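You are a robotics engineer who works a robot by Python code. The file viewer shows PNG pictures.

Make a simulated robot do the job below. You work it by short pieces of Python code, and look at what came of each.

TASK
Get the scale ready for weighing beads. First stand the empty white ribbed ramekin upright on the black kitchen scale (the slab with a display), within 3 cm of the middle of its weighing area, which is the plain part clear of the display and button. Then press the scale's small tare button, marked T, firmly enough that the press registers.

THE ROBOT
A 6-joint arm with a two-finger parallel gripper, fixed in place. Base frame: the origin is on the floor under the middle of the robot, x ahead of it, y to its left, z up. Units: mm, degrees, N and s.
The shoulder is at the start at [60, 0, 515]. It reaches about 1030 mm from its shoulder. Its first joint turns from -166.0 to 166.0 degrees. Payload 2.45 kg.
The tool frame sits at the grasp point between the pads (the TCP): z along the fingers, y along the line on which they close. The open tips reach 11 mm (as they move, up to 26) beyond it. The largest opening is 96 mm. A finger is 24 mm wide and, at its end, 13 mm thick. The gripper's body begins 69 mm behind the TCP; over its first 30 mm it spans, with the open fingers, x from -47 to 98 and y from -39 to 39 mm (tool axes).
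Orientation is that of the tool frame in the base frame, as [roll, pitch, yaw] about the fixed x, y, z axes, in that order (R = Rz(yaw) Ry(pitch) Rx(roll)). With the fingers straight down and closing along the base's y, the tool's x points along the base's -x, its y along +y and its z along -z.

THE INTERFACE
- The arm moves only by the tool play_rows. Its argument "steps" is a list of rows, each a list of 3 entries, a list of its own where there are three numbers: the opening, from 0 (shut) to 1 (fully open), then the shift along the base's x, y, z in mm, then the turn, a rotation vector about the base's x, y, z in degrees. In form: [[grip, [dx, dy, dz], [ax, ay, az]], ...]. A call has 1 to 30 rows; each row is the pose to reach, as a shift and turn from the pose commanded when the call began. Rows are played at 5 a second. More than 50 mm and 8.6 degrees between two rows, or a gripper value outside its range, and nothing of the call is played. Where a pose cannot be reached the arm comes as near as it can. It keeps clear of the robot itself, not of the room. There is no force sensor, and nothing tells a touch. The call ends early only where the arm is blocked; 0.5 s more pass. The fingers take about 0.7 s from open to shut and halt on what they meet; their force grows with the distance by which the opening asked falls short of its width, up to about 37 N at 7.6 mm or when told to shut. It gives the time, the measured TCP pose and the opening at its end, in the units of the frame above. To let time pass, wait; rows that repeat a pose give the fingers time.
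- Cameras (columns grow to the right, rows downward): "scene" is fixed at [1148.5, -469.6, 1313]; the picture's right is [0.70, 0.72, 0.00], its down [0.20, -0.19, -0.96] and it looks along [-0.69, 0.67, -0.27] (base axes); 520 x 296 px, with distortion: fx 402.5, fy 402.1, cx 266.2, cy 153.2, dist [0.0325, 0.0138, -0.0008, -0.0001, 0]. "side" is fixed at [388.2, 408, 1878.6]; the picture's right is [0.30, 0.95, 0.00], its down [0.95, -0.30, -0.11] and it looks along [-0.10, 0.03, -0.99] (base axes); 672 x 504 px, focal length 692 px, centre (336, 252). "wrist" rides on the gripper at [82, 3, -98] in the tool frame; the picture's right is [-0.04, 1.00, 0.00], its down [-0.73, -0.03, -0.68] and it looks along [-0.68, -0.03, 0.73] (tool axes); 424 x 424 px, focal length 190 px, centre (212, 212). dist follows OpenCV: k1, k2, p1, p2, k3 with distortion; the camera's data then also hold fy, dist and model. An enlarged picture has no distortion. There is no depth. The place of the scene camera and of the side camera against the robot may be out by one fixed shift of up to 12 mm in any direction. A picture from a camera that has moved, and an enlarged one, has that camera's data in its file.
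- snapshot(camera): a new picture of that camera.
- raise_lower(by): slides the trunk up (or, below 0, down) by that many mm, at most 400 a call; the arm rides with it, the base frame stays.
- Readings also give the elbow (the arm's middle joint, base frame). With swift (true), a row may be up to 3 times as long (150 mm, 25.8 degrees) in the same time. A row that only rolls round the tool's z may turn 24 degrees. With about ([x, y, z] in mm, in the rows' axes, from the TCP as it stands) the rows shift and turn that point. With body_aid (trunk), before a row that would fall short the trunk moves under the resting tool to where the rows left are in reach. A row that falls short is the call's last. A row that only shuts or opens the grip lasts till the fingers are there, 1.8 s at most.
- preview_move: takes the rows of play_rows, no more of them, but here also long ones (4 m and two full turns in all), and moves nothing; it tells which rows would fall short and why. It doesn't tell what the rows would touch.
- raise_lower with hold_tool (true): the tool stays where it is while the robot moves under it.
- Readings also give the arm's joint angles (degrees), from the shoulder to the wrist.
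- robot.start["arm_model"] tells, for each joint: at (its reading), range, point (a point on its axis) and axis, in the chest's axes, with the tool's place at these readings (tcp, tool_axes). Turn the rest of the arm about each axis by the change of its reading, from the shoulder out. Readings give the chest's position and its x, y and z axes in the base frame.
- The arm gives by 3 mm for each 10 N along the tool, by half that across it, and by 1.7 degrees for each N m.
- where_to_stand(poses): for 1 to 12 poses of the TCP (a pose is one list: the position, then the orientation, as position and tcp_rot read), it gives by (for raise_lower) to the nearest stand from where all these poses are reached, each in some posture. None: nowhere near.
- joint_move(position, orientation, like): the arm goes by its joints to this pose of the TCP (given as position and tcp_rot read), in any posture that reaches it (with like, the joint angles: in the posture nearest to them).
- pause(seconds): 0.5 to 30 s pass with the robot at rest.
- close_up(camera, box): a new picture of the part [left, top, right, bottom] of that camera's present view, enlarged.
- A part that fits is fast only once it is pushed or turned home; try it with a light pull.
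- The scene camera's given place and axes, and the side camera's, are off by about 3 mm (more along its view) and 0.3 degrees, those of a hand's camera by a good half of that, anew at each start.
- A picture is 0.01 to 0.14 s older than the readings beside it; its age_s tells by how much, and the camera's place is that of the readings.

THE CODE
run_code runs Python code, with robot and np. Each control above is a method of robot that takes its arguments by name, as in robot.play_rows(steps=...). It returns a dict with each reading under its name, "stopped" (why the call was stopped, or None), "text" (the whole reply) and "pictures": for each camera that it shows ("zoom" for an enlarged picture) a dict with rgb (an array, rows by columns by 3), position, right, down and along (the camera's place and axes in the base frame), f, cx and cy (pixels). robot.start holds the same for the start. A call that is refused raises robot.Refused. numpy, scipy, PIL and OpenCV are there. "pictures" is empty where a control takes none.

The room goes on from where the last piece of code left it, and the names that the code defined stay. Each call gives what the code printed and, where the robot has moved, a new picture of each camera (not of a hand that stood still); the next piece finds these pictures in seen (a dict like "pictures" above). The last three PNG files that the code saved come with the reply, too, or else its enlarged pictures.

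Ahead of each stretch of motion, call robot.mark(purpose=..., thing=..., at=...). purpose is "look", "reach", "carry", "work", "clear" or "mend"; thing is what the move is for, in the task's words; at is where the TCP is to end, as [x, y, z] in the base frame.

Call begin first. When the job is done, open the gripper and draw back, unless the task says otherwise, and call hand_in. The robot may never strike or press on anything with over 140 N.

Request:
begin()

```text
The code runs in /workdir/runs/start0.
t: 0.0
position: [366.8, 5.1, 848.2]
tcp_rot: [180.0, 0.0, -180.0]
width: 95.9
joint angles: [-1.1, -12.8, 0.0, 87.5, 0.0, 105.3, 1.1]
elbow: [6.0, 0.4, 932.1]
trunk travel left (down, up): [-50.0, 100.0]
chest position: [0.1, 0.4, 515.6]
chest axes: [[1.0, 0.0, 0.0], [0.0, 1.0, -0.0001], [0.0, 0.0001, 1.0]]
at 0 s; pictures: scene, wrist, side
```

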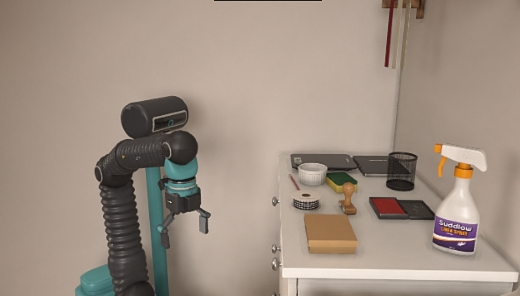

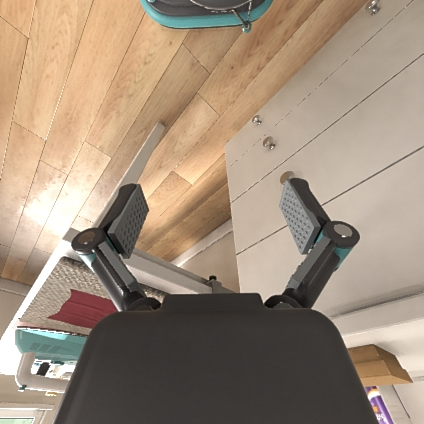

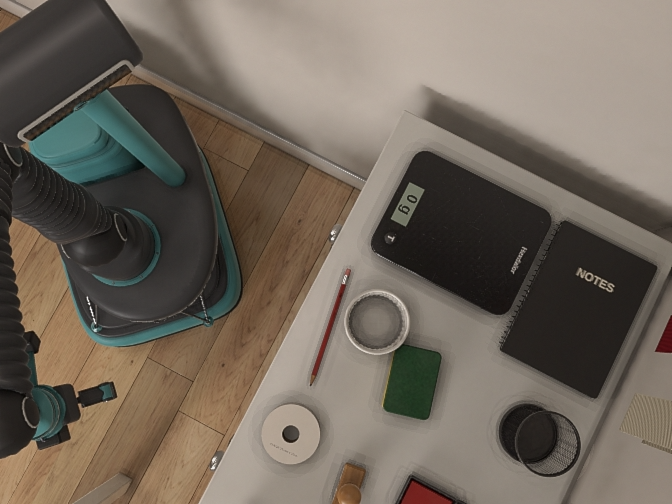

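```python
import pprint
s=robot.start
for k,v in s.items():
    if k!='pictures': print(k, v)
for c,p in s['pictures'].items():
    print(c,{k:v for k,v in p.items() if k!='rgb'})
z1=robot.close_up(camera='side',box=[350,130,570,330])
z2=robot.close_up(camera='side',box=[320,265,432,377])
z3=robot.close_up(camera='scene',box=[275,135,375,205])
for z in (z1,z2,z3):
    p=z['pictures']['zoom']; print(p['rgb'].shape,{k:v for k,v in p.items() if k!='rgb'})
```

```text
stopped None
text t: 0.0
position: [366.8, 5.1, 848.2]
tcp_rot: [180.0, 0.0, -180.0]
width: 95.9
joint angles: [-1.1, -12.8, 0.0, 87.5, 0.0, 105.3, 1.1]
elbow: [6.0, 0.4, 932.1]
trunk travel left (down, up): [-50.0, 100.0]
chest position: [0.1, 0.4, 515.6]
chest axes: [[1.0, 0.0, 0.0], [0.0, 1.0, -0.0001], [0.0, 0.0001, 1.0]]
t 0.0
position [366.8, 5.1, 848.2]
tcp_rot [180.0, 0.0, -180.0]
width 95.9
joint angles [-1.1, -12.8, 0.0, 87.5, 0.0, 105.3, 1.1]
elbow [6.0, 0.4, 932.1]
trunk travel left (down, up) [-50.0, 100.0]
chest position [0.1, 0.4, 515.6]
chest axes [[1.0, 0.0, 0.0], [0.0, 1.0, -0.0001], [0.0, 0.0001, 1.0]]
arm_model {'at': [-1.06, -12.79, 0.0, 87.52, 0.0, 105.28, 1.06], 'range': [[-164.0, 164.0], [-84.0, 118.0], [0.0, 0.0], [2.0, 147.0], [-164.0, 164.0], [-115.0, 115.0], [-172.0, 172.0]], 'point': [[60.0, 0.0, -174.9], [60.0, 0.0, 0.1], [32.4, -0.6, 121.8], [7.0, -1.1, 414.6], [114.9, 0.9, 485.6], [366.8, 5.6, 554.4], [366.8, 5.6, 484.4]], 'axis': [[0.0, 0.0001, -1.0], [-0.0185, 0.9998, 0.0001], [0.0, 0.0, 0.0], [-0.0185, 0.9998, 0.0001], [0.9645, 0.0179, 0.2634], [-0.0185, 0.9998, 0.0], [-0.0001, 0.0, -1.0]], 'slides': [False, False, False, False, False, False, False], 'tcp': [366.8, 5.6, 332.8], 'tool_axes': [[-1.0, 0.0, 0.0001], [0.0, 1.0, 0.0], [-0.0001, 0.0, -1.0]]}
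scene {'position': array([1148.5, -469.6, 1313. ]), 'right': array([0.6962, 0.7178, 0.    ]), 'down': array([ 0.1972, -0.1913, -0.9615]), 'along': array([-0.6902,  0.6694, -0.2747]), 'f': 402.5, 'cx': 266.2, 'cy': 153.2, 'fy': 402.1, 'dist': array([ 0.0325,  0.0138, -0.0008, -0.0001,  0.    ]), 'model': 'radial', 'age_s': 0.016}
wrist {'position': array([285.1,   8.6, 945.8]), 'right': array([ 0.0396,  0.9992, -0.0012]), 'down': array([ 0.7332, -0.0283,  0.6794]), 'along': array([ 0.6789, -0.0278, -0.7337]), 'f': 190.4, 'cx': 212.0, 'cy': 212.0, 'age_s': 0.035}
side {'position': array([ 388.2,  408. , 1878.6]), 'right': array([0.3005, 0.9538, 0.    ]), 'down': array([ 0.9483, -0.2988, -0.1073]), 'along': array([-0.1024,  0.0323, -0.9942]), 'f': 692.4, 'cx': 336.0, 'cy': 252.0, 'age_s': 0.04}
(504, 672, 3) {'position': array([ 388.2,  408. , 1878.6]), 'right': array([0.3005, 0.9538, 0.    ]), 'down': array([ 0.9483, -0.2988, -0.1073]), 'along': array([-0.1024,  0.0323, -0.9942]), 'f': 1744.8, 'cx': 23.5, 'cy': 307.4, 'age_s': 0.04}
(504, 672, 3) {'position': array([ 388.2,  408. , 1878.6]), 'right': array([0.3005, 0.9538, 0.    ]), 'down': array([ 0.9483, -0.2988, -0.1073]), 'along': array([-0.1024,  0.0323, -0.9942]), 'f': 3115.6, 'cx': 156.0, 'cy': -58.5, 'age_s': 0.04}
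(295, 520, 3) {'position': array([1148.5, -469.6, 1313. ]), 'right': array([0.6962, 0.7178, 0.    ]), 'down': array([ 0.1972, -0.1913, -0.9615]), 'along': array([-0.6902,  0.6694, -0.2747]), 'f': 1696.7, 'cx': 12.6, 'cy': 76.7, 'age_s': 0.016}
at 0 s; pictures: 002_zoom.png, 003_zoom.png, 004_zoom.png
```

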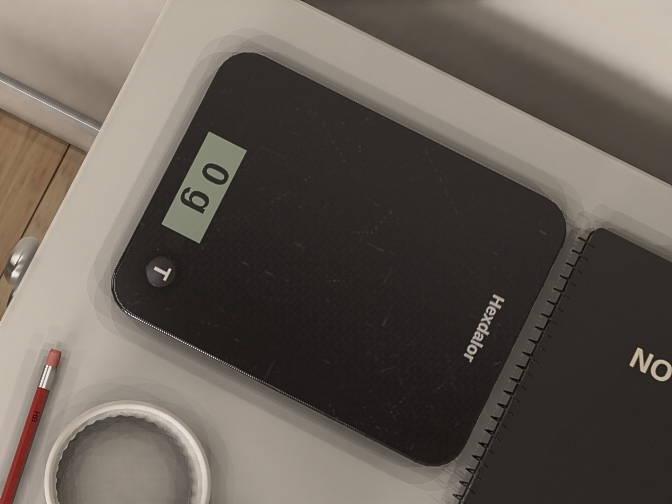

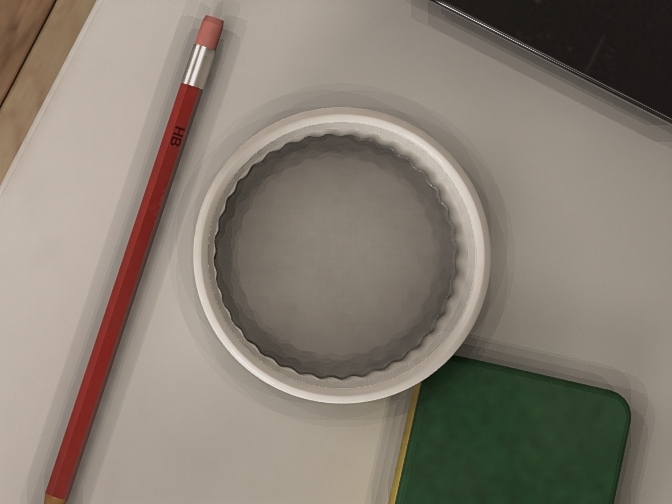

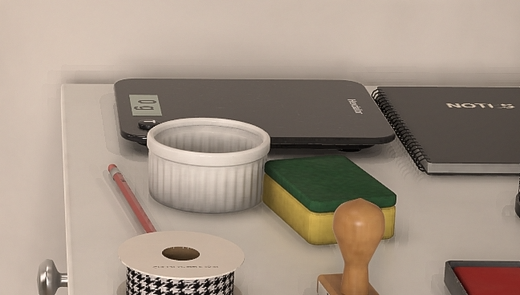

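```python
from PIL import Image
import cv2
Z={}
Z['s_scale']=z1['pictures']['zoom'];Z['s_ram']=z2['pictures']['zoom'];Z['c_all']=z3['pictures']['zoom']
Z['c_ram']=robot.close_up(camera='scene',box=[280,145,345,190])['pictures']['zoom']
Z['s_btn']=robot.close_up(camera='side',box=[350,175,462,259])['pictures']['zoom']
def save(p,name,sc=2,box=None):
    im=p['rgb']
    if box: im=im[box[1]:box[3],box[0]:box[2]]
    Image.fromarray(cv2.resize(np.ascontiguousarray(im),None,fx=sc,fy=sc,interpolation=cv2.INTER_CUBIC)).save(name)
save(Z['c_ram'],'a.png',2);save(Z['s_btn'],'b.png',1.5);save(Z['c_all'],'c.png',2)
for k,p in Z.items(): print(k,p['rgb'].shape,p['f'],p['cx'],p['cy'])
def ray(p,u,v):
    d=p['right']*(u-p['cx'])/p['f']+p['down']*(v-p['cy'])/p.get('fy',p['f'])+p['along']
    return np.array(p['position'],float),d/np.linalg.norm(d)
def onz(p,u,v,z):
    o,d=ray(p,u,v);return o+d*(z-o[2])/d[2]
def proj(p,X):
    d=np.array(X,float)-p['position'];w=d@p['along']
    return np.stack([p['cx']+p['f']*(d@p['right'])/w,p['cy']+p.get('fy',p['f'])*(d@p['down'])/w],-1)
def tri(*a):
    A=np.zeros((3,3));b=np.zeros(3);R=[ray(*x) for x in a]
    for o,d in R:
        M=np.eye(3)-np.outer(d,d);A+=M;b+=M@o
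    X=np.linalg.solve(A,b)
    return X.round(1),[round(float(np.linalg.norm(np.cross(X-o,d))),1) for o,d in R]
print('rim c',tri((Z['s_ram'],341.5,255),(Z['c_all'],209,137)))
print('btn',tri((Z['s_scale'],161,272),(Z['c_all'],148,124)))
print('disp',tri((Z['s_scale'],204,187),(Z['c_all'],145,104)))
print('logo',tri((Z['s_scale'],484,329),(Z['c_all'],354,106)))
print('eraser',tri((Z['s_ram'],212,20),(Z['c_all'],112,167)))
```

```text
s_scale (504, 672, 3) 1744.8 23.5 307.4
s_ram (504, 672, 3) 3115.6 156.0 -58.5
c_all (295, 520, 3) 1696.7 12.6 76.7
c_ram (295, 520, 3) 2638.8 -43.5 53.7
s_btn (504, 672, 3) 4154.2 -84.0 462.0
rim c (array([397.2, 462.8, 927.3]), [1.7, 1.7])
btn (array([289.9, 518.4, 900.7]), [2.3, 2.3])
disp (array([251.5, 557.1, 901. ]), [1.7, 1.7])
logo (array([375. , 681.9, 900.1]), [2.6, 2.6])
eraser (array([314.2, 448.6, 886.8]), [1.7, 1.7])
at 0 s; pictures: a.png, b.png, c.png
```

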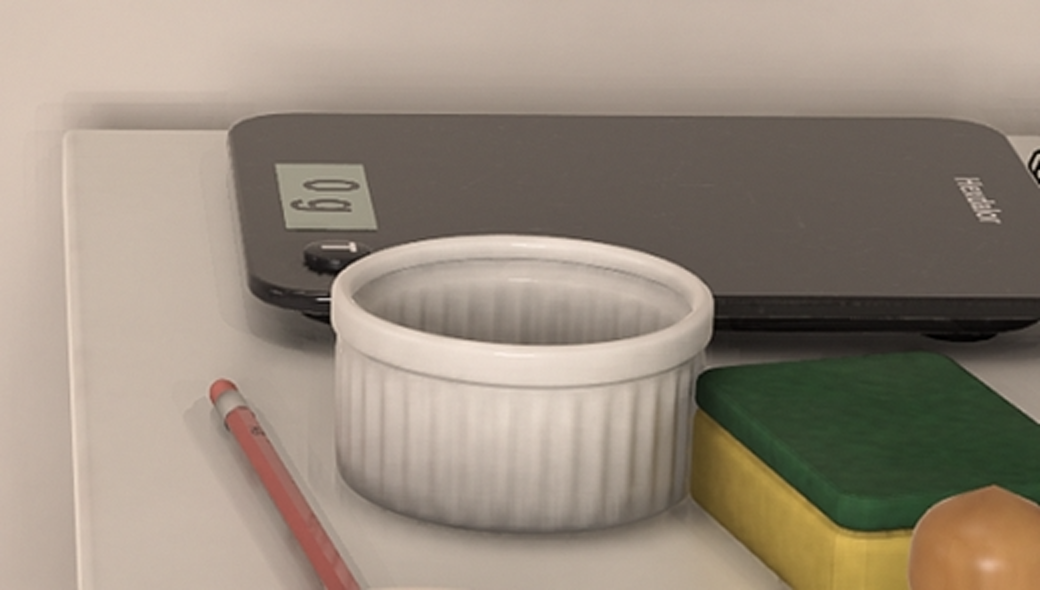

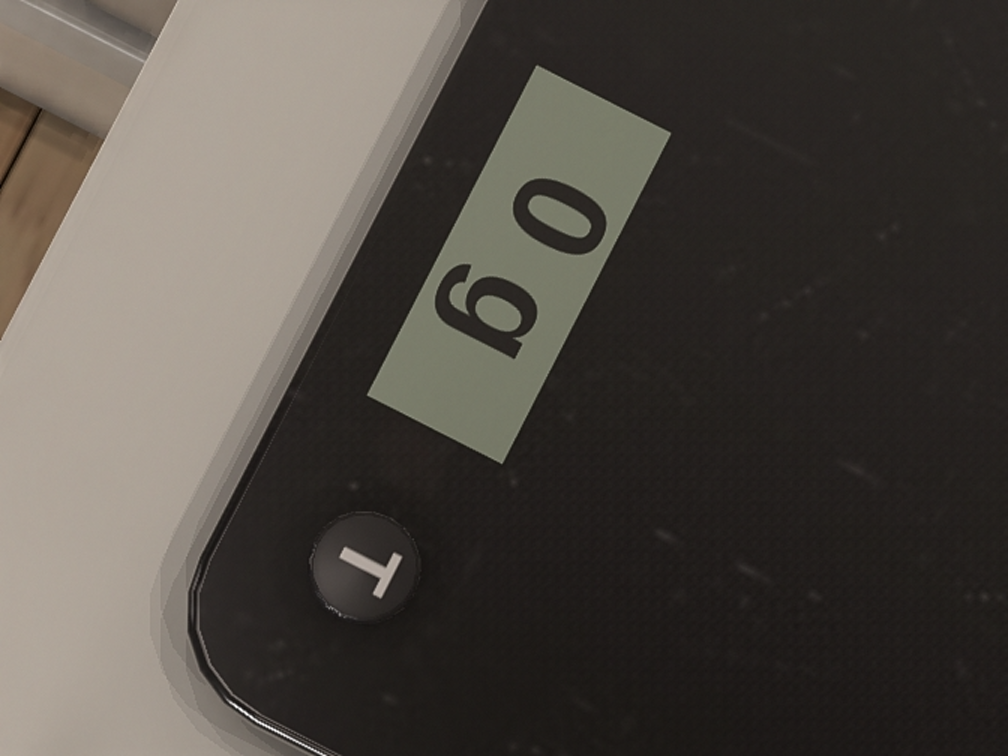

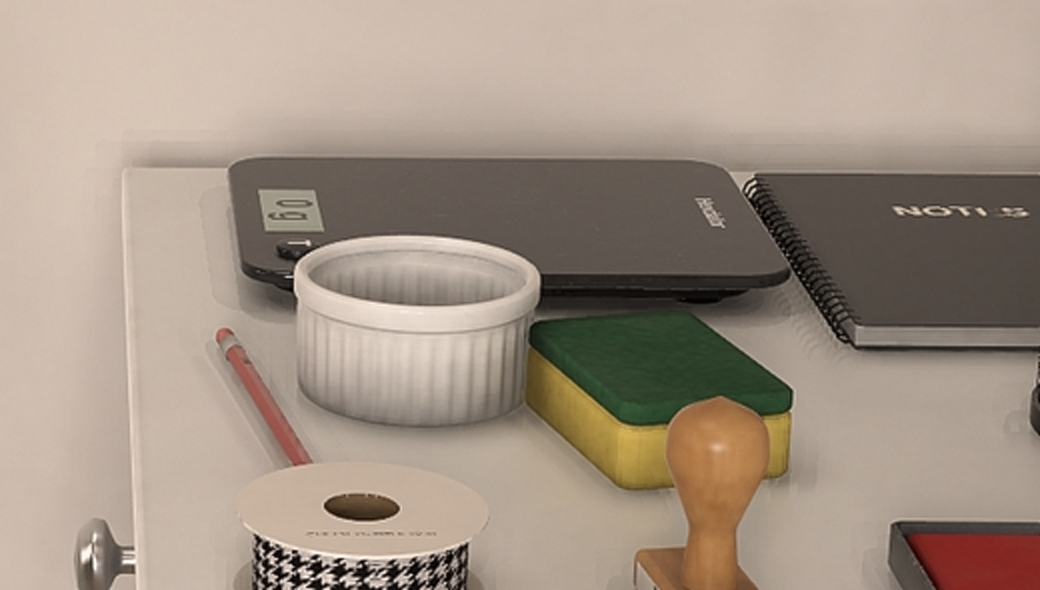

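```python
from scipy.spatial.transform import Rotation as Rot
from scipy.optimize import least_squares
np.set_printoptions(precision=1,suppress=True)
S=s['pictures']['side'];C=s['pictures']['scene']
print('table corner',tri((S,405,111),(Z['c_all'],62,84.5)))
for uv in [(405,111),(365,185),(300,310),(203,497),(650,222)]: print('edge',uv,onz(S,*uv,881))
p=Z['s_scale']
# slab edges: two points on each
E={'front':[(215,72),(118,268)],'back':[(563,240),(470,442)],'wall':[(270,56),(550,196)],'near':[(135,322),(410,459)]}
def line(e): 
    a,b=[onz(p,*q,900)[:2] for q in e];return a,(b-a)/np.linalg.norm(b-a)
def inter(l,m):
    t=np.linalg.solve(np.c_[l[1],-m[1]],m[0]-l[0]);return l[0]+t[0]*l[1]
L={k:line(e) for k,e in E.items()}
cs=[inter(L[a],L[b]) for a,b in [('front','wall'),('front','near'),('back','near'),('back','wall')]]
print(cs); cen=np.mean(cs,0); ax=(cs[2]+cs[3]-cs[0]-cs[1])/2; ln=np.linalg.norm(ax);ax/=ln
print('centre',cen,'len',ln,'w',np.linalg.norm(cs[0]-cs[1]),'axis deg',np.degrees(np.arctan2(ax[1],ax[0])))
for q in [(247,150),(201,243)]: print('display inner edge',(onz(p,*q,900)[:2]-cen)@ax)
b=onz(Z['s_btn'],365/1.5,566/1.5,904);print('btn',b,(b[:2]-cen)@ax,'dia',110/1.5*980/4154)
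# ramekin base from the scene view
pc=Z['c_ram']
for z in (878,880,882,884,927):
    t=np.radians(np.arange(0,360,2));r=42 if z<900 else 45.1
    q=proj(pc,np.c_[397.2+r*np.cos(t),462.8+r*np.sin(t),np.full_like(t,z)])*2
    print(z,q.min(0),q.max(0))
for uv in [(392,345),(440,352),(430,418),(384,410)]: print('sponge',onz(S,*uv,910))
for uv in [(348,268),(311,385)]: print('pencil',onz(S,*uv,886))
print('ribbon',onz(S,291,434,920))
def Rt(az,tilt):
    return Rot.from_euler('z',az,degrees=True)*Rot.from_euler('y',-tilt,degrees=True)*Rot.from_euler('xyz',[180,0,-180],degrees=True)
def eul(R): return [float(x) for x in R.as_euler('xyz',degrees=True)]
mid=cen+ax*24;print('mid',mid)
for tilt in (0,10,15,20,25,30):
    for nm,P,az in [('pick',[397,463,960],54),('place',[mid[0],mid[1],965],67),('btn',[290,518,960],66)]:
        r=robot.where_to_stand(poses=[[float(x) for x in P]+eul(Rt(az,tilt))])
        print(tilt,nm,r['text'].replace('\n',' | '))
```

```text
table corner (array([113.9, 599.7, 880.6]), [2.2, 2.2])
edge (405, 111) [115.7 601.1 881. ]
edge (365, 185) [204.1 510.6 881. ]
edge (300, 310) [349.8 365.9 881. ]
edge (203, 497) [557.8 160.  881. ]
edge (650, 222) [380.9 889.7 881. ]
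[array([174.6, 600.9]), array([298.8, 481.4]), array([451.9, 639. ]), array([328.5, 756.2])]
centre [313.5 619.4] len 219.16464357043066 w 172.32667045715786 axis deg 45.55561117092935
display inner edge -73.85181518700143
display inner edge -73.47820240586645
btn [291.9 519.6 904. ] -86.39152581067654 dia 17.300593805167708
878 [348.2 432.3] [701.8 553.5]
880 [348.4 424.6] [702.2 545.4]
882 [348.6 417. ] [702.5 537.2]
884 [348.8 409.3] [702.8 529.1]
927 [339.8 239. ] [723.7 357. ]
sponge [435.5 474.6 910. ]
sponge [464.7 535.  910. ]
sponge [545.6 493.6 910. ]
sponge [516.4 436.8 910. ]
pencil [313.2 449.8 886. ]
pencil [455.6 349.8 886. ]
ribbon [507.6 306.5 920. ]
mid [330.3 636.5]
0 pick by: None
0 place by: None
0 btn by: None
10 pick by: None
10 place by: None
10 btn by: None
15 pick by: None
15 place by: None
15 btn by: None
20 pick by: None
20 place by: None
20 btn by: None
25 pick by: None
25 place by: None
25 btn by: None
30 pick by: None
30 place by: None
30 btn by: None
at 0 s; pictures: scene, wrist, side
```

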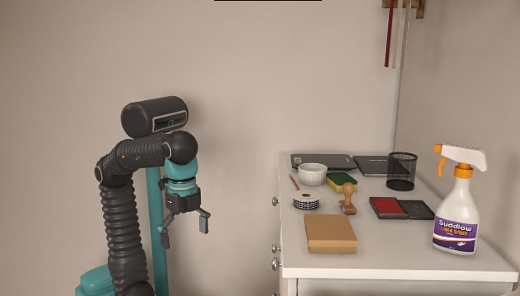

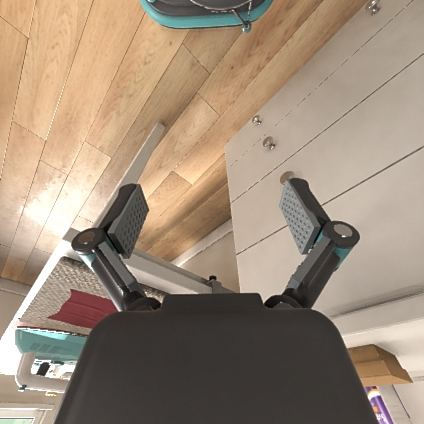

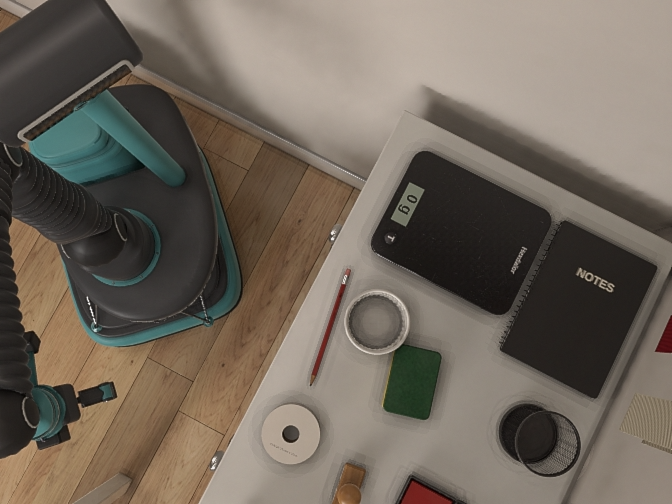

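```python
print(r)
print(robot.where_to_stand(poses=[[366.8,5.1,848.2,180,0,-180]])['text'])
print(robot.where_to_stand(poses=[[366.8,5.1,948.2,180,0,-180]])['text'])
print(eul(Rt(54,30)),Rt(54,30).as_matrix().round(2).tolist())
R0=Rot.from_euler('xyz',[180,0,-180],degrees=True);P0=np.array(s['position'])
for tilt in (15,30,45):
  for P,az in [([397,463,925],54),([330,636,945],67)]:
    rv=(Rt(az,tilt)*R0.inv()).as_rotvec(degrees=True)
    print(tilt,P,robot.preview_move(steps=[[1,(np.array(P)-P0).tolist(),rv.tolist()]])['text'])
```

```text
{'stopped': None, 'text': 'by: None', 'by': None, 'pictures': {}}
by: 0.0
by: None
[180.0, 30.000000000000018, -126.0] [[-0.51, -0.81, 0.29], [-0.7, 0.59, 0.4], [-0.5, 0.0, -0.87]]
15 [397, 463, 925] would fall short: row 1 (row 1: joint 5 at its end (1 is at the shoulder); short by 11.0 mm and 1.0 degrees; the last pose is in reach with the trunk moved by 50.0 mm; with body_aid the robot looks for a place from which the rows are in reach)
15 [330, 636, 945] would fall short: row 1 (row 1: joint 5 at its end (1 is at the shoulder); short by 172.0 mm and 18.0 degrees; no clear posture reaches the last pose from here; with body_aid the robot looks for a place from which the rows are in reach)
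30 [397, 463, 925] every row is in reach
30 [330, 636, 945] would fall short: row 1 (row 1: the arm is stretched; short by 85.0 mm and 10.0 degrees; no clear posture reaches the last pose from here; it does with the tool turned by [28.0, -12.0, 0.0] degrees about the base axes; with body_aid the robot looks for a place from which the rows are in reach)
45 [397, 463, 925] every row is in reach
45 [330, 636, 945] every row is in reach
at 0 s; pictures: scene, wrist, side
```

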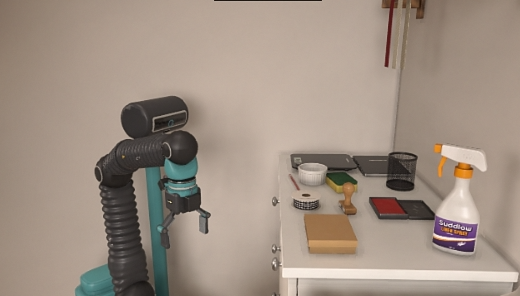

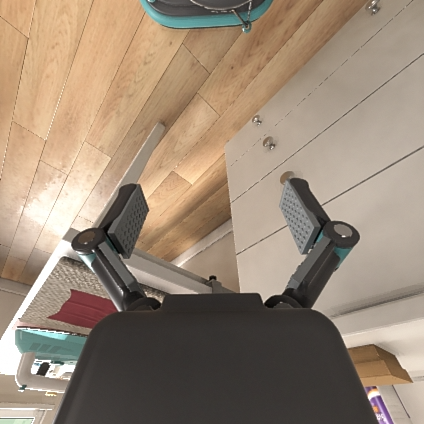

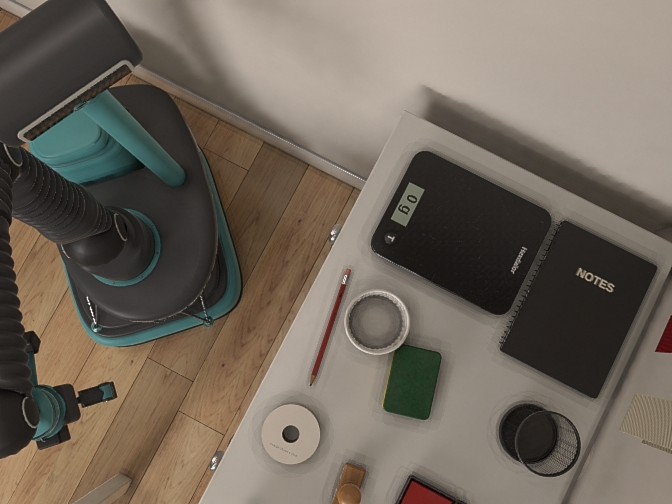

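```python
cur={'P':P0.copy(),'R':R0}
def rows_path(Ps,Rs,gs):
    return [[float(g),(np.array(P)-cur['P']).tolist(),(R*cur['R'].inv()).as_rotvec(degrees=True).tolist()] for P,R,g in zip(Ps,Rs,gs)]
def ease(n):
    t=np.arange(1,n+1)/n;return 0.5-0.5*np.cos(np.pi*t)
def play(Ps,Rs,gs):
    r=robot.play_rows(steps=rows_path(Ps,Rs,gs))
    print(r['text'])
    if not r['stopped']: cur['P']=np.array(Ps[-1],float);cur['R']=Rs[-1]
    return r
TILT=33;AZ=54
G=np.array([397.,463.,920.]);RG=Rt(AZ,TILT);zt=RG.as_matrix()[:,2]
PRE=G-80*zt
robot.mark(purpose='reach',thing='white ribbed ramekin',at=PRE.tolist())
r=robot.raise_lower(by=100);print(r['text'])
cur['P']=np.array(r['position'])
e=ease(15)
Ps=[cur['P']+(PRE-cur['P'])*t+np.array([0,0,15*np.sin(np.pi*t)]) for t in e];Rs=[Rt(AZ*t,TILT*t) for t in e]
pv=robot.preview_move(steps=rows_path(Ps,Rs,[1]*15));print(pv['text'])
if 'every row is in reach' in pv['text'] and cur['P'][2]>935:
    r=play(Ps,Rs,[1]*15)
```

```text
t: 1.8
position: [367.8, 5.1, 947.0]
tcp_rot: [180.0, 0.0, -180.0]
width: 95.9
joint angles: [-1.1, -12.8, 0.0, 87.6, 0.0, 105.2, 1.1]
elbow: [4.7, -2.0, 1029.3]
trunk travel left (down, up): [-150.0, 0.0]
chest position: [-0.9, 0.4, 614.8]
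chest axes: [[1.0, 0.0, 0.0], [0.0, 1.0, -0.0001], [0.0, 0.0001, 1.0]]
every row is in reach
t: 5.2
position: [370.3, 428.5, 987.0]
tcp_rot: [179.8, 33.1, -126.1]
width: 95.9
joint angles: [-54.0, 1.3, 0.0, 72.9, 0.1, 72.7, 0.1]
elbow: [85.4, 41.1, 1025.9]
joints allow a turn about the tool's z of: [170.0, -170.0]
trunk travel left (down, up): [-150.0, 0.0]
chest position: [-0.9, 0.4, 614.8]
chest axes: [[1.0, 0.0, 0.0], [0.0, 1.0, -0.0002], [0.0, 0.0002, 1.0]]
at 5 s; pictures: scene, wrist, side
```

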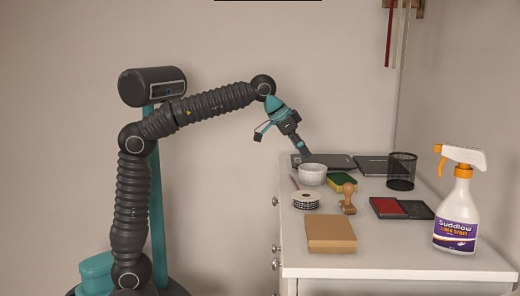

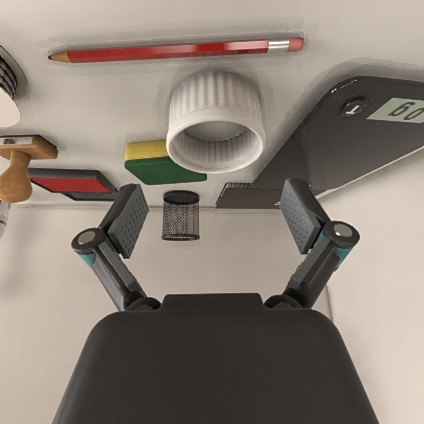

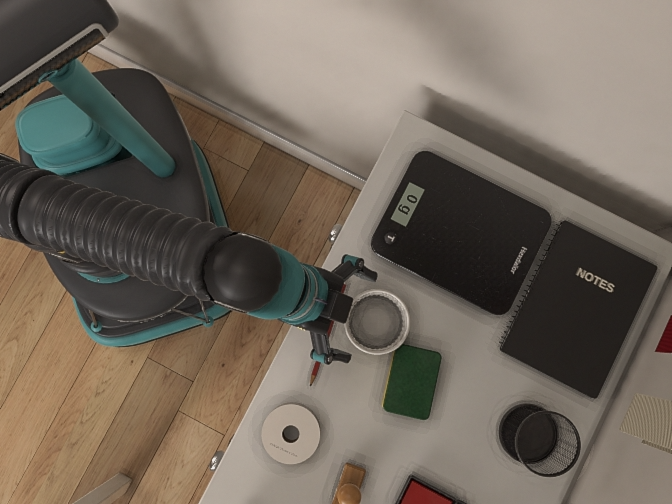

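```python
W1=seen['wrist'];rd1=r
Z['w_ram']=robot.close_up(camera='wrist',box=[155,60,275,180])['pictures']['zoom']
Z['s_hand']=robot.close_up(camera='side',box=[280,245,440,375])['pictures']['zoom']
Z['c_hand']=robot.close_up(camera='scene',box=[245,105,365,195])['pictures']['zoom']
Z['w_btn']=robot.close_up(camera='wrist',box=[324,65,424,165])['pictures']['zoom']
Z['w_fin']=robot.close_up(camera='wrist',box=[100,110,330,340])['pictures']['zoom']
for k in ('w_ram','s_hand','c_hand','w_btn','w_fin'):
    p=Z[k];print(k,p['rgb'].shape,p['f'],p['cx'],p['cy'],p['position'])
save(Z['w_ram'],'a.png',2);save(Z['s_hand'],'b.png',1.5);save(Z['c_hand'],'c.png',2)
```

```text
w_ram (424, 424, 3) 672.7 201.4 537.1 [ 296.9  331.5 1025.6]
s_hand (504, 672, 3) 2684.2 243.0 27.1 [ 388.2  408.  1878.6]
c_hand (295, 520, 3) 1320.5 132.9 158.0 [1148.5 -469.6 1313. ]
w_btn (424, 424, 3) 807.3 -474.9 623.3 [ 296.9  331.5 1025.6]
w_fin (424, 424, 3) 351.0 206.5 188.0 [ 296.9  331.5 1025.6]
at 5 s; pictures: a.png, b.png, c.png
```

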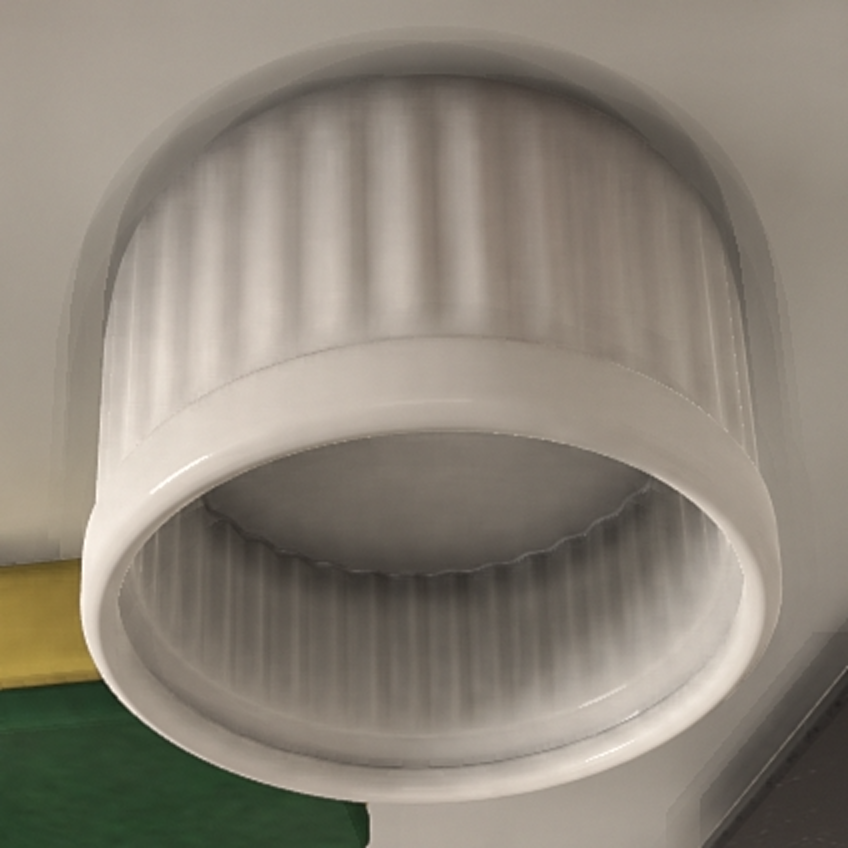

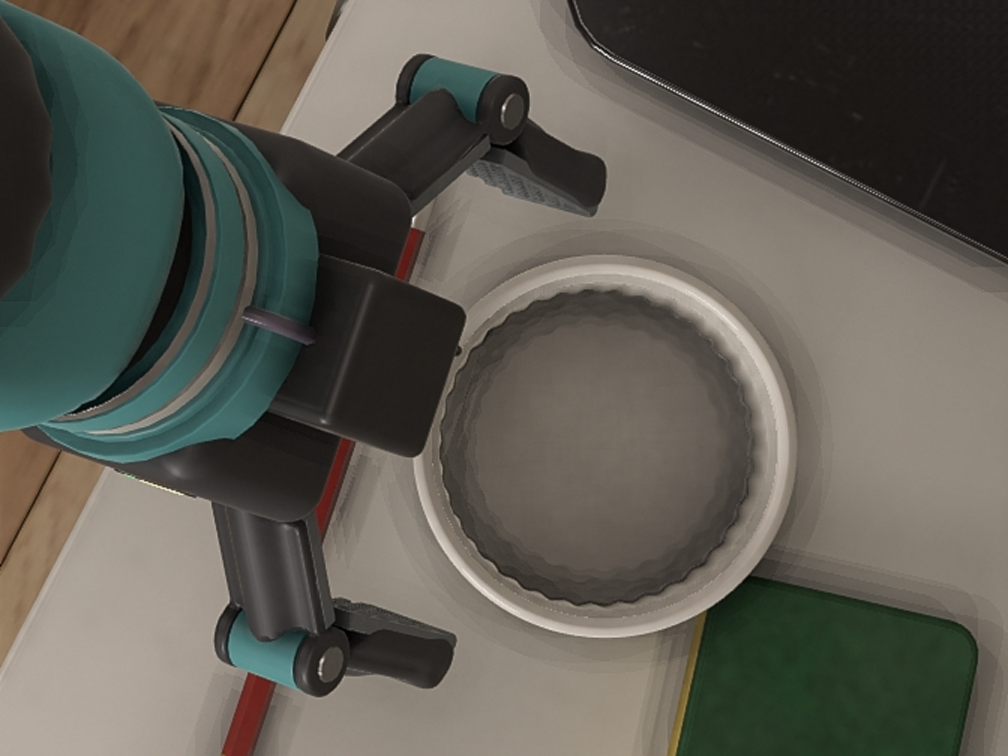

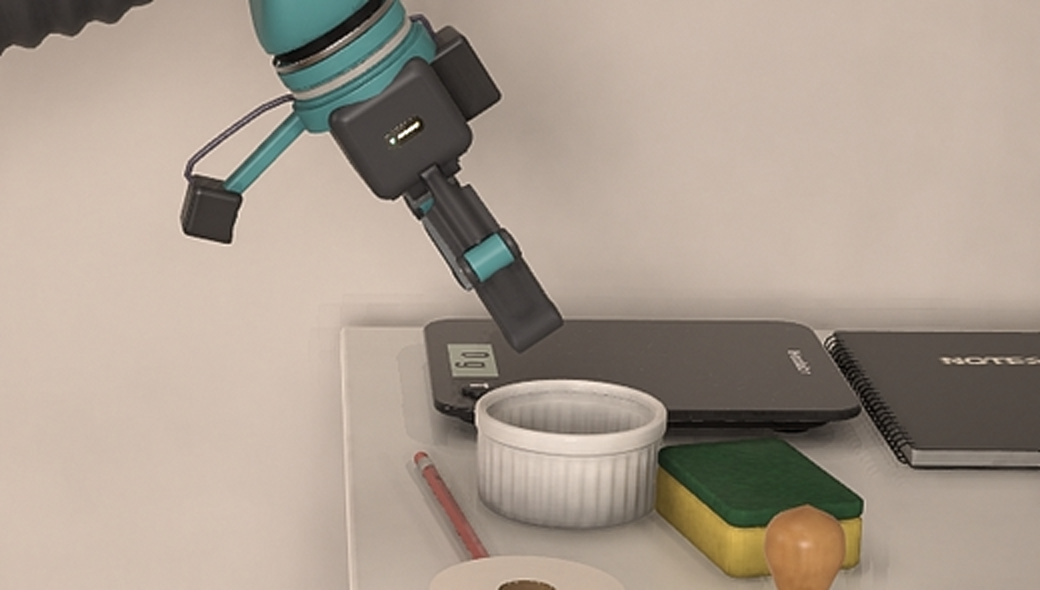

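```python
save(Z['w_btn'],'d.png',2);save(Z['w_fin'],'e.png',2)
```

```text
at 5 s; pictures: d.png, e.png
```

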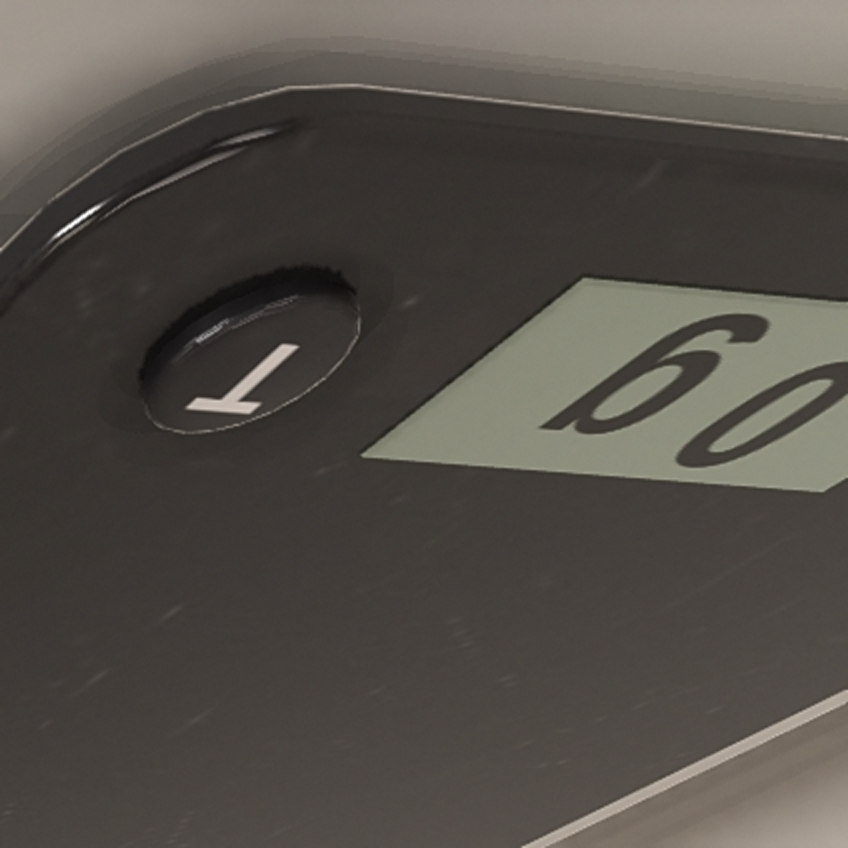

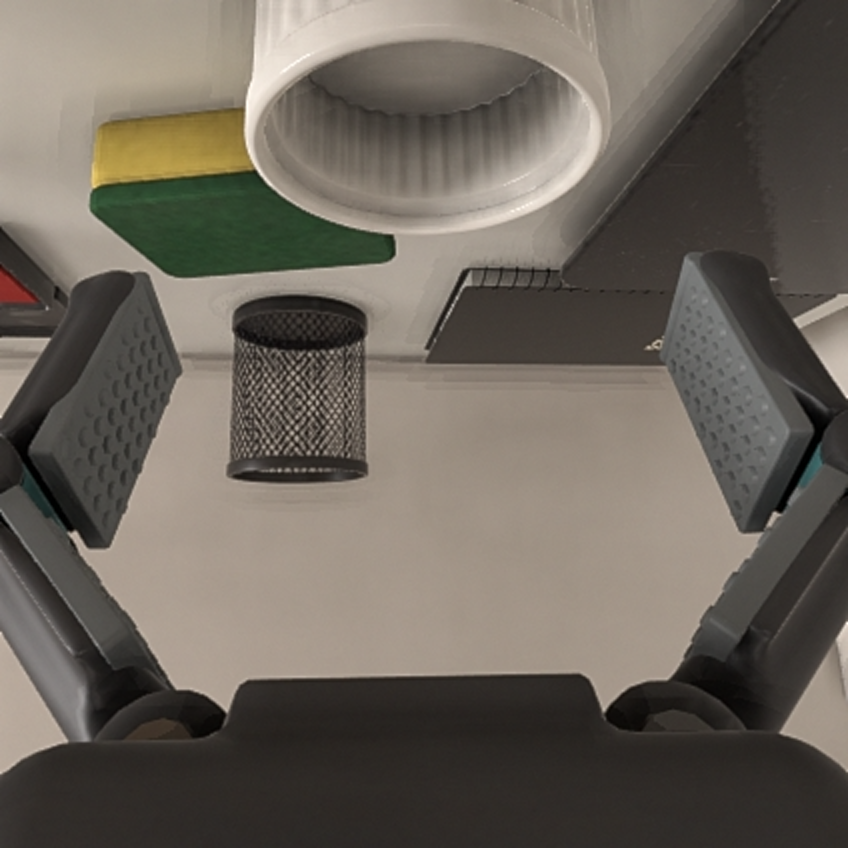

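```python
np.set_printoptions(precision=2,suppress=True)
Pm=np.array(rd1['position']);Rm=Rot.from_euler('xyz',rd1['tcp_rot'],degrees=True).as_matrix()
p=Z['w_fin']
def totool(p,u,v):
    o,d=ray(p,u,v);return Rm.T@(o-Pm),Rm.T@d
pairs={'tip near':((147,273),(688,254)),'tip far':((182,368),(660,357)),'base near':((29,453),(814,432)),'base far':((108,547),(741,531))}
for k,(a,b) in pairs.items():
    oa,da=totool(p,a[0]/2,a[1]/2);ob,db=totool(p,b[0]/2,b[1]/2)
    # symmetric pair: same depth, 95.9 apart
    wa=Rm.T@p['along']
    da/=da@wa;db/=db@wa
    f=lambda x:(oa+x[0]*da)-(ob+x[1]*db)-np.array([0,-95.9,0])
    x=least_squares(f,[100,100]).x
    print(k,oa+x[0]*da,ob+x[1]*db,'mid',(oa+x[0]*da+ob+x[1]*db)/2)
# rim fit
p=Z['w_ram']
outer=np.array([(81,610),(90,650),(130,710),(200,757),(300,790),(420,803),(540,790),(640,757),(720,705),(768,645),(782,590)])/2
lipb=np.array([(97,502),(150,432),(250,372),(350,343),(440,337),(550,349),(650,383),(720,428),(760,472)])/2
base=np.array([(130,238),(200,153),(300,96),(430,74),(560,96),(650,155),(715,225)])/2
def fitc(p,pts,r=None,z=None):
    def f(x):
        zz=z if z else x[2];rr=r if r else x[2]
        return [np.linalg.norm(onz(p,u,v,zz)[:2]-x[:2])-rr for u,v in pts]
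    q=least_squares(f,[397,463,45 if z else 920]);return q.x,np.abs(q.fun).max().round(2)
print('outer',fitc(p,outer,r=45.1),fitc(p,outer,z=925))
print('lipb',fitc(p,lipb,r=45.1),fitc(p,lipb,z=917))
print('base',fitc(p,base,z=882))
# T junction of the button in three views
print('T',tri((Z['w_btn'],111,203),(Z['s_btn'],388/1.5,576/1.5)),tri((Z['c_ram'],338/2,246/2),(Z['s_btn'],388/1.5,576/1.5)))
for w,sd,c in [((361,456),(502,463),(377,229)),((583,278),(367,395),(283,229)),((824,492),(671,133),(363,164))]:
    print('disp',tri((Z['w_btn'],w[0]/2,w[1]/2),(Z['s_btn'],sd[0]/1.5,sd[1]/1.5)),tri((Z['c_ram'],c[0]/2,c[1]/2),(Z['s_btn'],sd[0]/1.5,sd[1]/1.5)),tri((Z['c_ram'],c[0]/2,c[1]/2),(Z['w_btn'],w[0]/2,w[1]/2)))
# finger tips in the fixed cameras
for nm,X in [('L far',[-11,48,11]),('R far',[-11,-48,11]),('R near outer',[12,-58,11]),('R far outer',[-12,-58,11])]:
    Xw=Pm+Rm@np.array(X);print(nm,Xw,proj(Z['s_hand'],Xw)*1.5,proj(Z['c_hand'],Xw)*2)
print('side rim',onz(Z['s_ram'],341.5,255,925))
```

```text
tip near [ 10.8  -48.02   5.91] [11.   47.88  6.04] mid [10.9  -0.07  5.98]
tip far [-12.72 -48.08   6.51] [-13.12  47.82   6.14] mid [-12.92  -0.13   6.33]
base near [ 16.55 -47.73 -41.47] [ 16.63  48.17 -41.39] mid [ 16.59   0.22 -41.43]
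base far [ -9.66 -47.9  -37.72] [ -9.48  48.   -37.46] mid [ -9.57   0.05 -37.59]
outer (array([390.64, 461.98, 927.49]), np.float64(0.52)) (array([393.02, 465.3 ,  46.24]), np.float64(0.54))
lipb (array([390.75, 461.43, 919.19]), np.float64(0.37)) (array([392.66, 464.08,  46.  ]), np.float64(0.39))
base (array([391.11, 461.79,  42.98]), np.float64(0.64))
T (array([289.7, 523. , 900.4]), [4.4, 4.4]) (array([291.5, 520.2, 903. ]), [3.8, 3.8])
disp (array([277.6, 545.9, 898.3]), [4.5, 4.5]) (array([281. , 544.7, 900. ]), [1.8, 1.8]) (array([272.7, 551.2, 896.2]), [0.6, 0.6])
disp (array([260.8, 528.4, 898.6]), [4.6, 4.6]) (array([263.9, 527.3, 899.9]), [2.2, 2.2]) (array([255.3, 533.1, 896.3]), [0.6, 0.6])
disp (array([235.2, 587.3, 899.4]), [4.7, 4.7]) (array([238.7, 587. , 900.1]), [1.6, 1.6]) (array([228.1, 596.6, 895.4]), [0.5, 0.5])
L far [340.4  469.03 983.93] [561.45 186.34] [495.77 269.41]
R far [418.07 412.61 983.65] [425.24 598.98] [543.75 324.6 ]
R near outer [414.81 391.17 971.06] [328.42 612.32] [506.14 359.6 ]
R far outer [426.66 407.41 984.17] [414.52 643.8 ] [551.05 329.59]
side rim [398.55 464.   925.  ]
at 5 s; pictures: none, as the robot has not moved
```

```python
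RC=np.array([390.5,461.4,921.])
G=RC+8*zt
cur['P']=np.array(rd1['position'])   # shifts are counted from the measured pose
robot.mark(purpose='reach',thing='white ribbed ramekin',at=G.tolist())
d=G-cur['P'];al=(d@zt)*zt;lat=d-al
print(d,lat)
e=ease(8)
Ps=[cur['P']+al*t+lat*min(1,t/0.3) for t in e]
rd2=play(Ps,[RG]*8,[1]*8)
Z['s_g']=robot.close_up(camera='side',box=[300,255,460,385])['pictures']['zoom']
Z['c_g']=robot.close_up(camera='scene',box=[265,125,365,200])['pictures']['zoom']
Z['w_g']=robot.close_up(camera='wrist',box=[100,90,330,320])['pictures']['zoom']
save(Z['w_g'],'a.png',2);save(Z['s_g'],'b.png',1.5);save(Z['c_g'],'c.png',2)
```

```text
[ 22.76  36.42 -72.71] [-4.23 -0.73 -2.  ]
t: 7.1
position: [394.9, 463.9, 915.1]
tcp_rot: [179.7, 33.1, -126.1]
width: 95.9
joint angles: [-54.4, 4.3, 0.0, 80.6, -0.1, 61.9, 0.4]
elbow: [102.6, 59.0, 1028.3]
joints allow a turn about the tool's z of: [170.0, -170.0]
trunk travel left (down, up): [-150.0, 0.0]
chest position: [-0.9, 0.4, 614.8]
chest axes: [[1.0, 0.0, 0.0], [0.0, 1.0, -0.0002], [0.0, 0.0002, 1.0]]
at 7 s; pictures: scene, wrist, side, a.png, b.png, c.png
```

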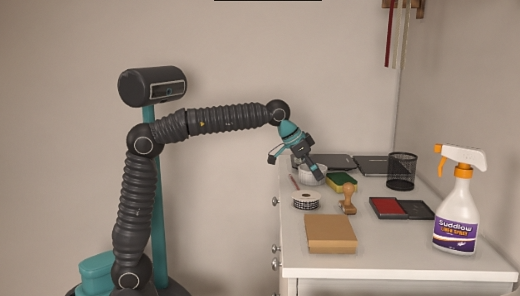

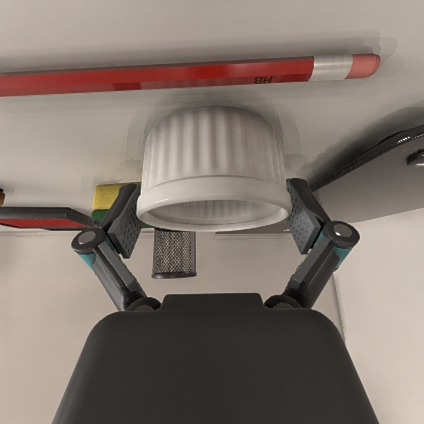

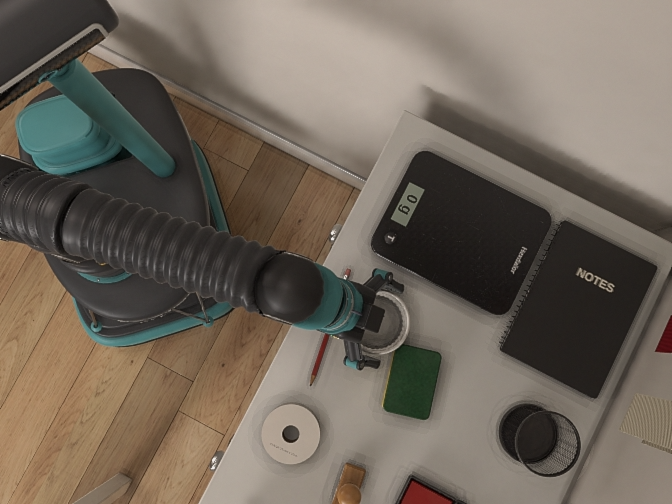

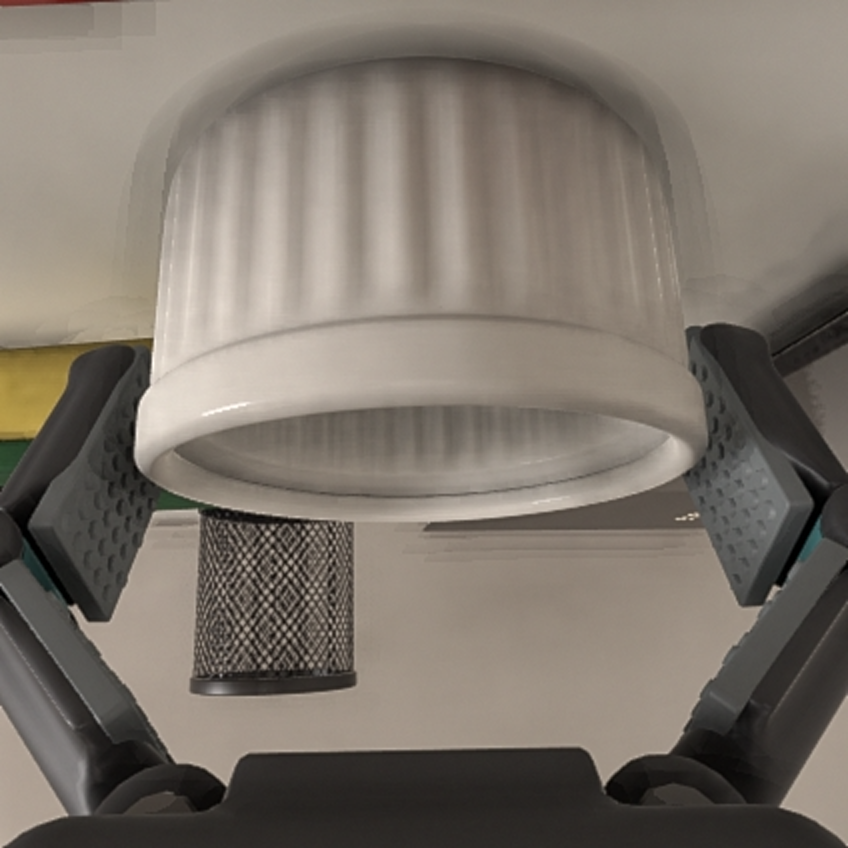

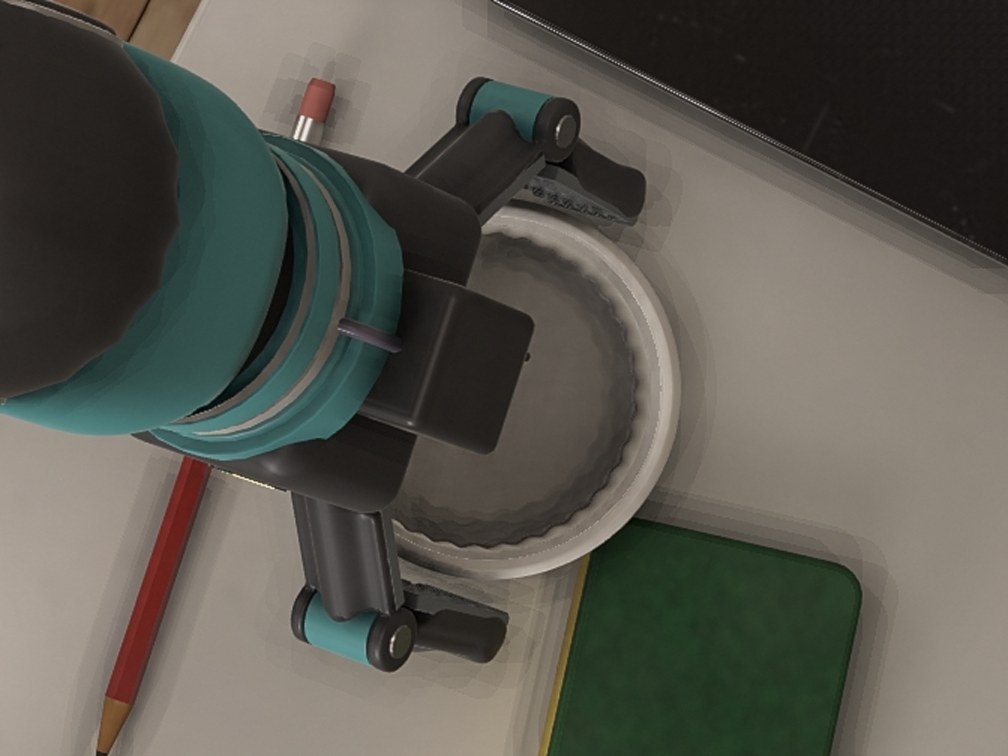

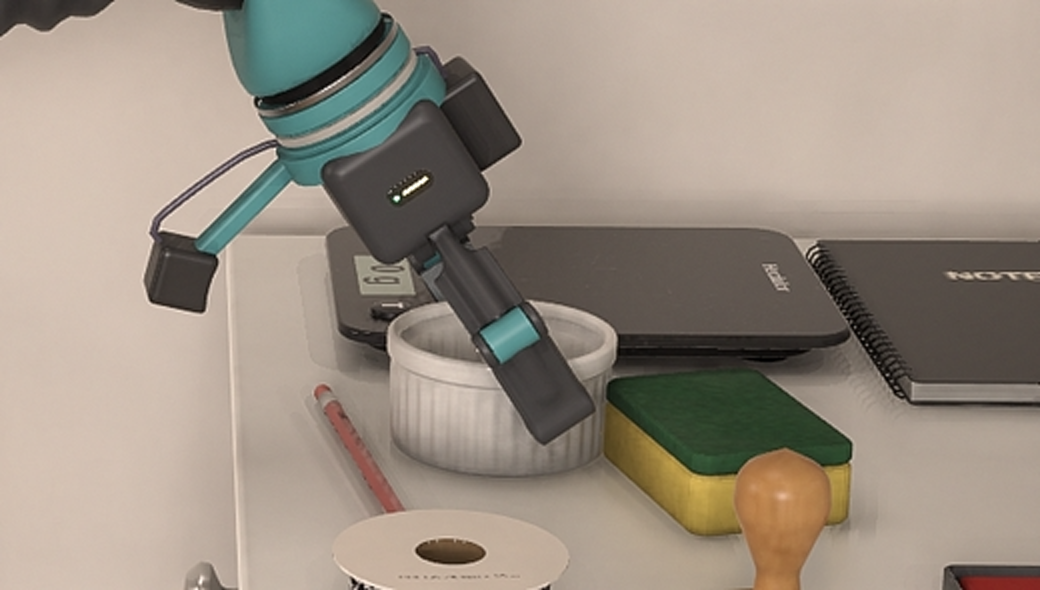

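```python
p=Z['w_g']
base2=np.array([(172,180),(230,113),(320,70),(415,57),(520,70),(600,106),(660,160)])/2
lip2=np.array([(150,388),(220,350),(320,323),(420,315),(530,321),(620,342),(690,374)])/2
def fit2(sets):
    f=lambda x:[np.linalg.norm(onz(p,u,v,x[2])[:2]-x[:2])-x[3] for p,pts in sets for u,v in pts]
    q=least_squares(f,[391,461,900,44]);return q.x,np.abs(q.fun).max()
print('base',fit2([(Z['w_ram'],base),(p,base2)]));print('lip',fit2([(Z['w_ram'],lipb),(p,lip2)]))
robot.mark(purpose='reach',thing='white ribbed ramekin',at=G.tolist())
rc=play([cur['P']],[RG],[0])
MID=cen+20*ax-np.array([8.2,3.0]);AZ2=67.5
RP=Rt(AZ2,TILT);rad=np.array([np.cos(np.radians(AZ2)),np.sin(np.radians(AZ2))])
off=cur['P']-np.array(rd2['position'])
PL=np.r_[MID+4.6*rad,rd2['position'][2]+19.4]+off
HOV=PL+np.array([0,0,14])
print(MID,PL)
if 84<rc['width']<93:
    n=14;e=ease(n);A=cur['P'].copy();Ps=[];Rs=[]
    ctrl=[A,A+[0,0,75],np.r_[A[:2]*0.9+HOV[:2]*0.1,A[2]+60],HOV+[0,0,28],HOV]
    from math import comb
    for t in e:
        Q=sum(comb(4,i)*t**i*(1-t)**(4-i)*np.array(c) for i,c in enumerate(ctrl));Ps.append(Q)
        Rs.append(Rt(AZ+(AZ2-AZ)*np.linalg.norm(Q[:2]-A[:2])/np.linalg.norm(HOV[:2]-A[:2]),TILT))
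    print(np.array(Ps))
    pv=robot.preview_move(steps=rows_path(Ps,Rs,[0]*n));print(pv['text'])
    if 'every row is in reach' in pv['text']:
        robot.mark(purpose='carry',thing='white ribbed ramekin',at=HOV.tolist())
        rd3=play(Ps,Rs,[0]*n)
        Z['s_h']=robot.close_up(camera='side',box=[350,130,570,330])['pictures']['zoom']
        Z['c_h']=robot.close_up(camera='scene',box=[275,115,375,190])['pictures']['zoom']
        Z['w_h']=robot.close_up(camera='wrist',box=[100,90,330,320])['pictures']['zoom']
        save(Z['w_h'],'a.png',2);save(Z['s_h'],'b.png',1.5);save(Z['c_h'],'c.png',2)
```

```text
base (array([392.68, 464.26, 880.1 ,  44.3 ]), np.float64(0.9116100608266535))
lip (array([392.17, 463.29, 917.32,  45.49]), np.float64(0.9886626193720076))
t: 8.2
position: [394.5, 464.0, 915.6]
tcp_rot: [179.8, 33.2, -126.1]
width: 87.5
joint angles: [-54.4, 4.3, 0.0, 80.6, -0.1, 62.0, 0.4]
elbow: [102.6, 59.0, 1028.3]
joints allow a turn about the tool's z of: [170.0, -170.0]
trunk travel left (down, up): [-150.0, 0.0]
chest position: [-0.9, 0.4, 614.8]
chest axes: [[1.0, 0.0, 0.0], [0.0, 1.0, -0.0002], [0.0, 0.0002, 1.0]]
[319.26 630.67] [319.18 635.95 933.69]
[[393.05 464.94 917.97]
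 [392.93 465.23 927.87]
 [392.29 466.71 941.12]
 [390.33 471.24 954.28]
 [385.96 481.37 964.62]
 [378.26 499.19 970.83]
 [367.2  524.78 972.98]
 [354.01 555.33 971.86]
 [340.89 585.69 968.44]
 [330.19 610.46 963.55]
 [323.3  626.41 958.03]
 [320.1  633.82 952.83]
 [319.24 635.8  949.07]
 [319.18 635.95 947.69]]
every row is in reach
t: 11.4
position: [320.0, 636.0, 949.1]
tcp_rot: [-179.9, 33.2, -112.4]
width: 87.5
joint angles: [-67.9, 25.4, 0.0, 45.8, -0.4, 75.6, 0.5]
elbow: [142.7, 200.9, 974.9]
joints allow a turn about the tool's z of: [170.0, -170.0]
trunk travel left (down, up): [-150.0, 0.0]
chest position: [-0.9, 0.6, 614.8]
chest axes: [[1.0, 0.0, -0.0001], [0.0, 1.0, -0.0005], [0.0001, 0.0005, 1.0]]
at 11 s; pictures: scene, wrist, side, a.png, b.png, c.png
```

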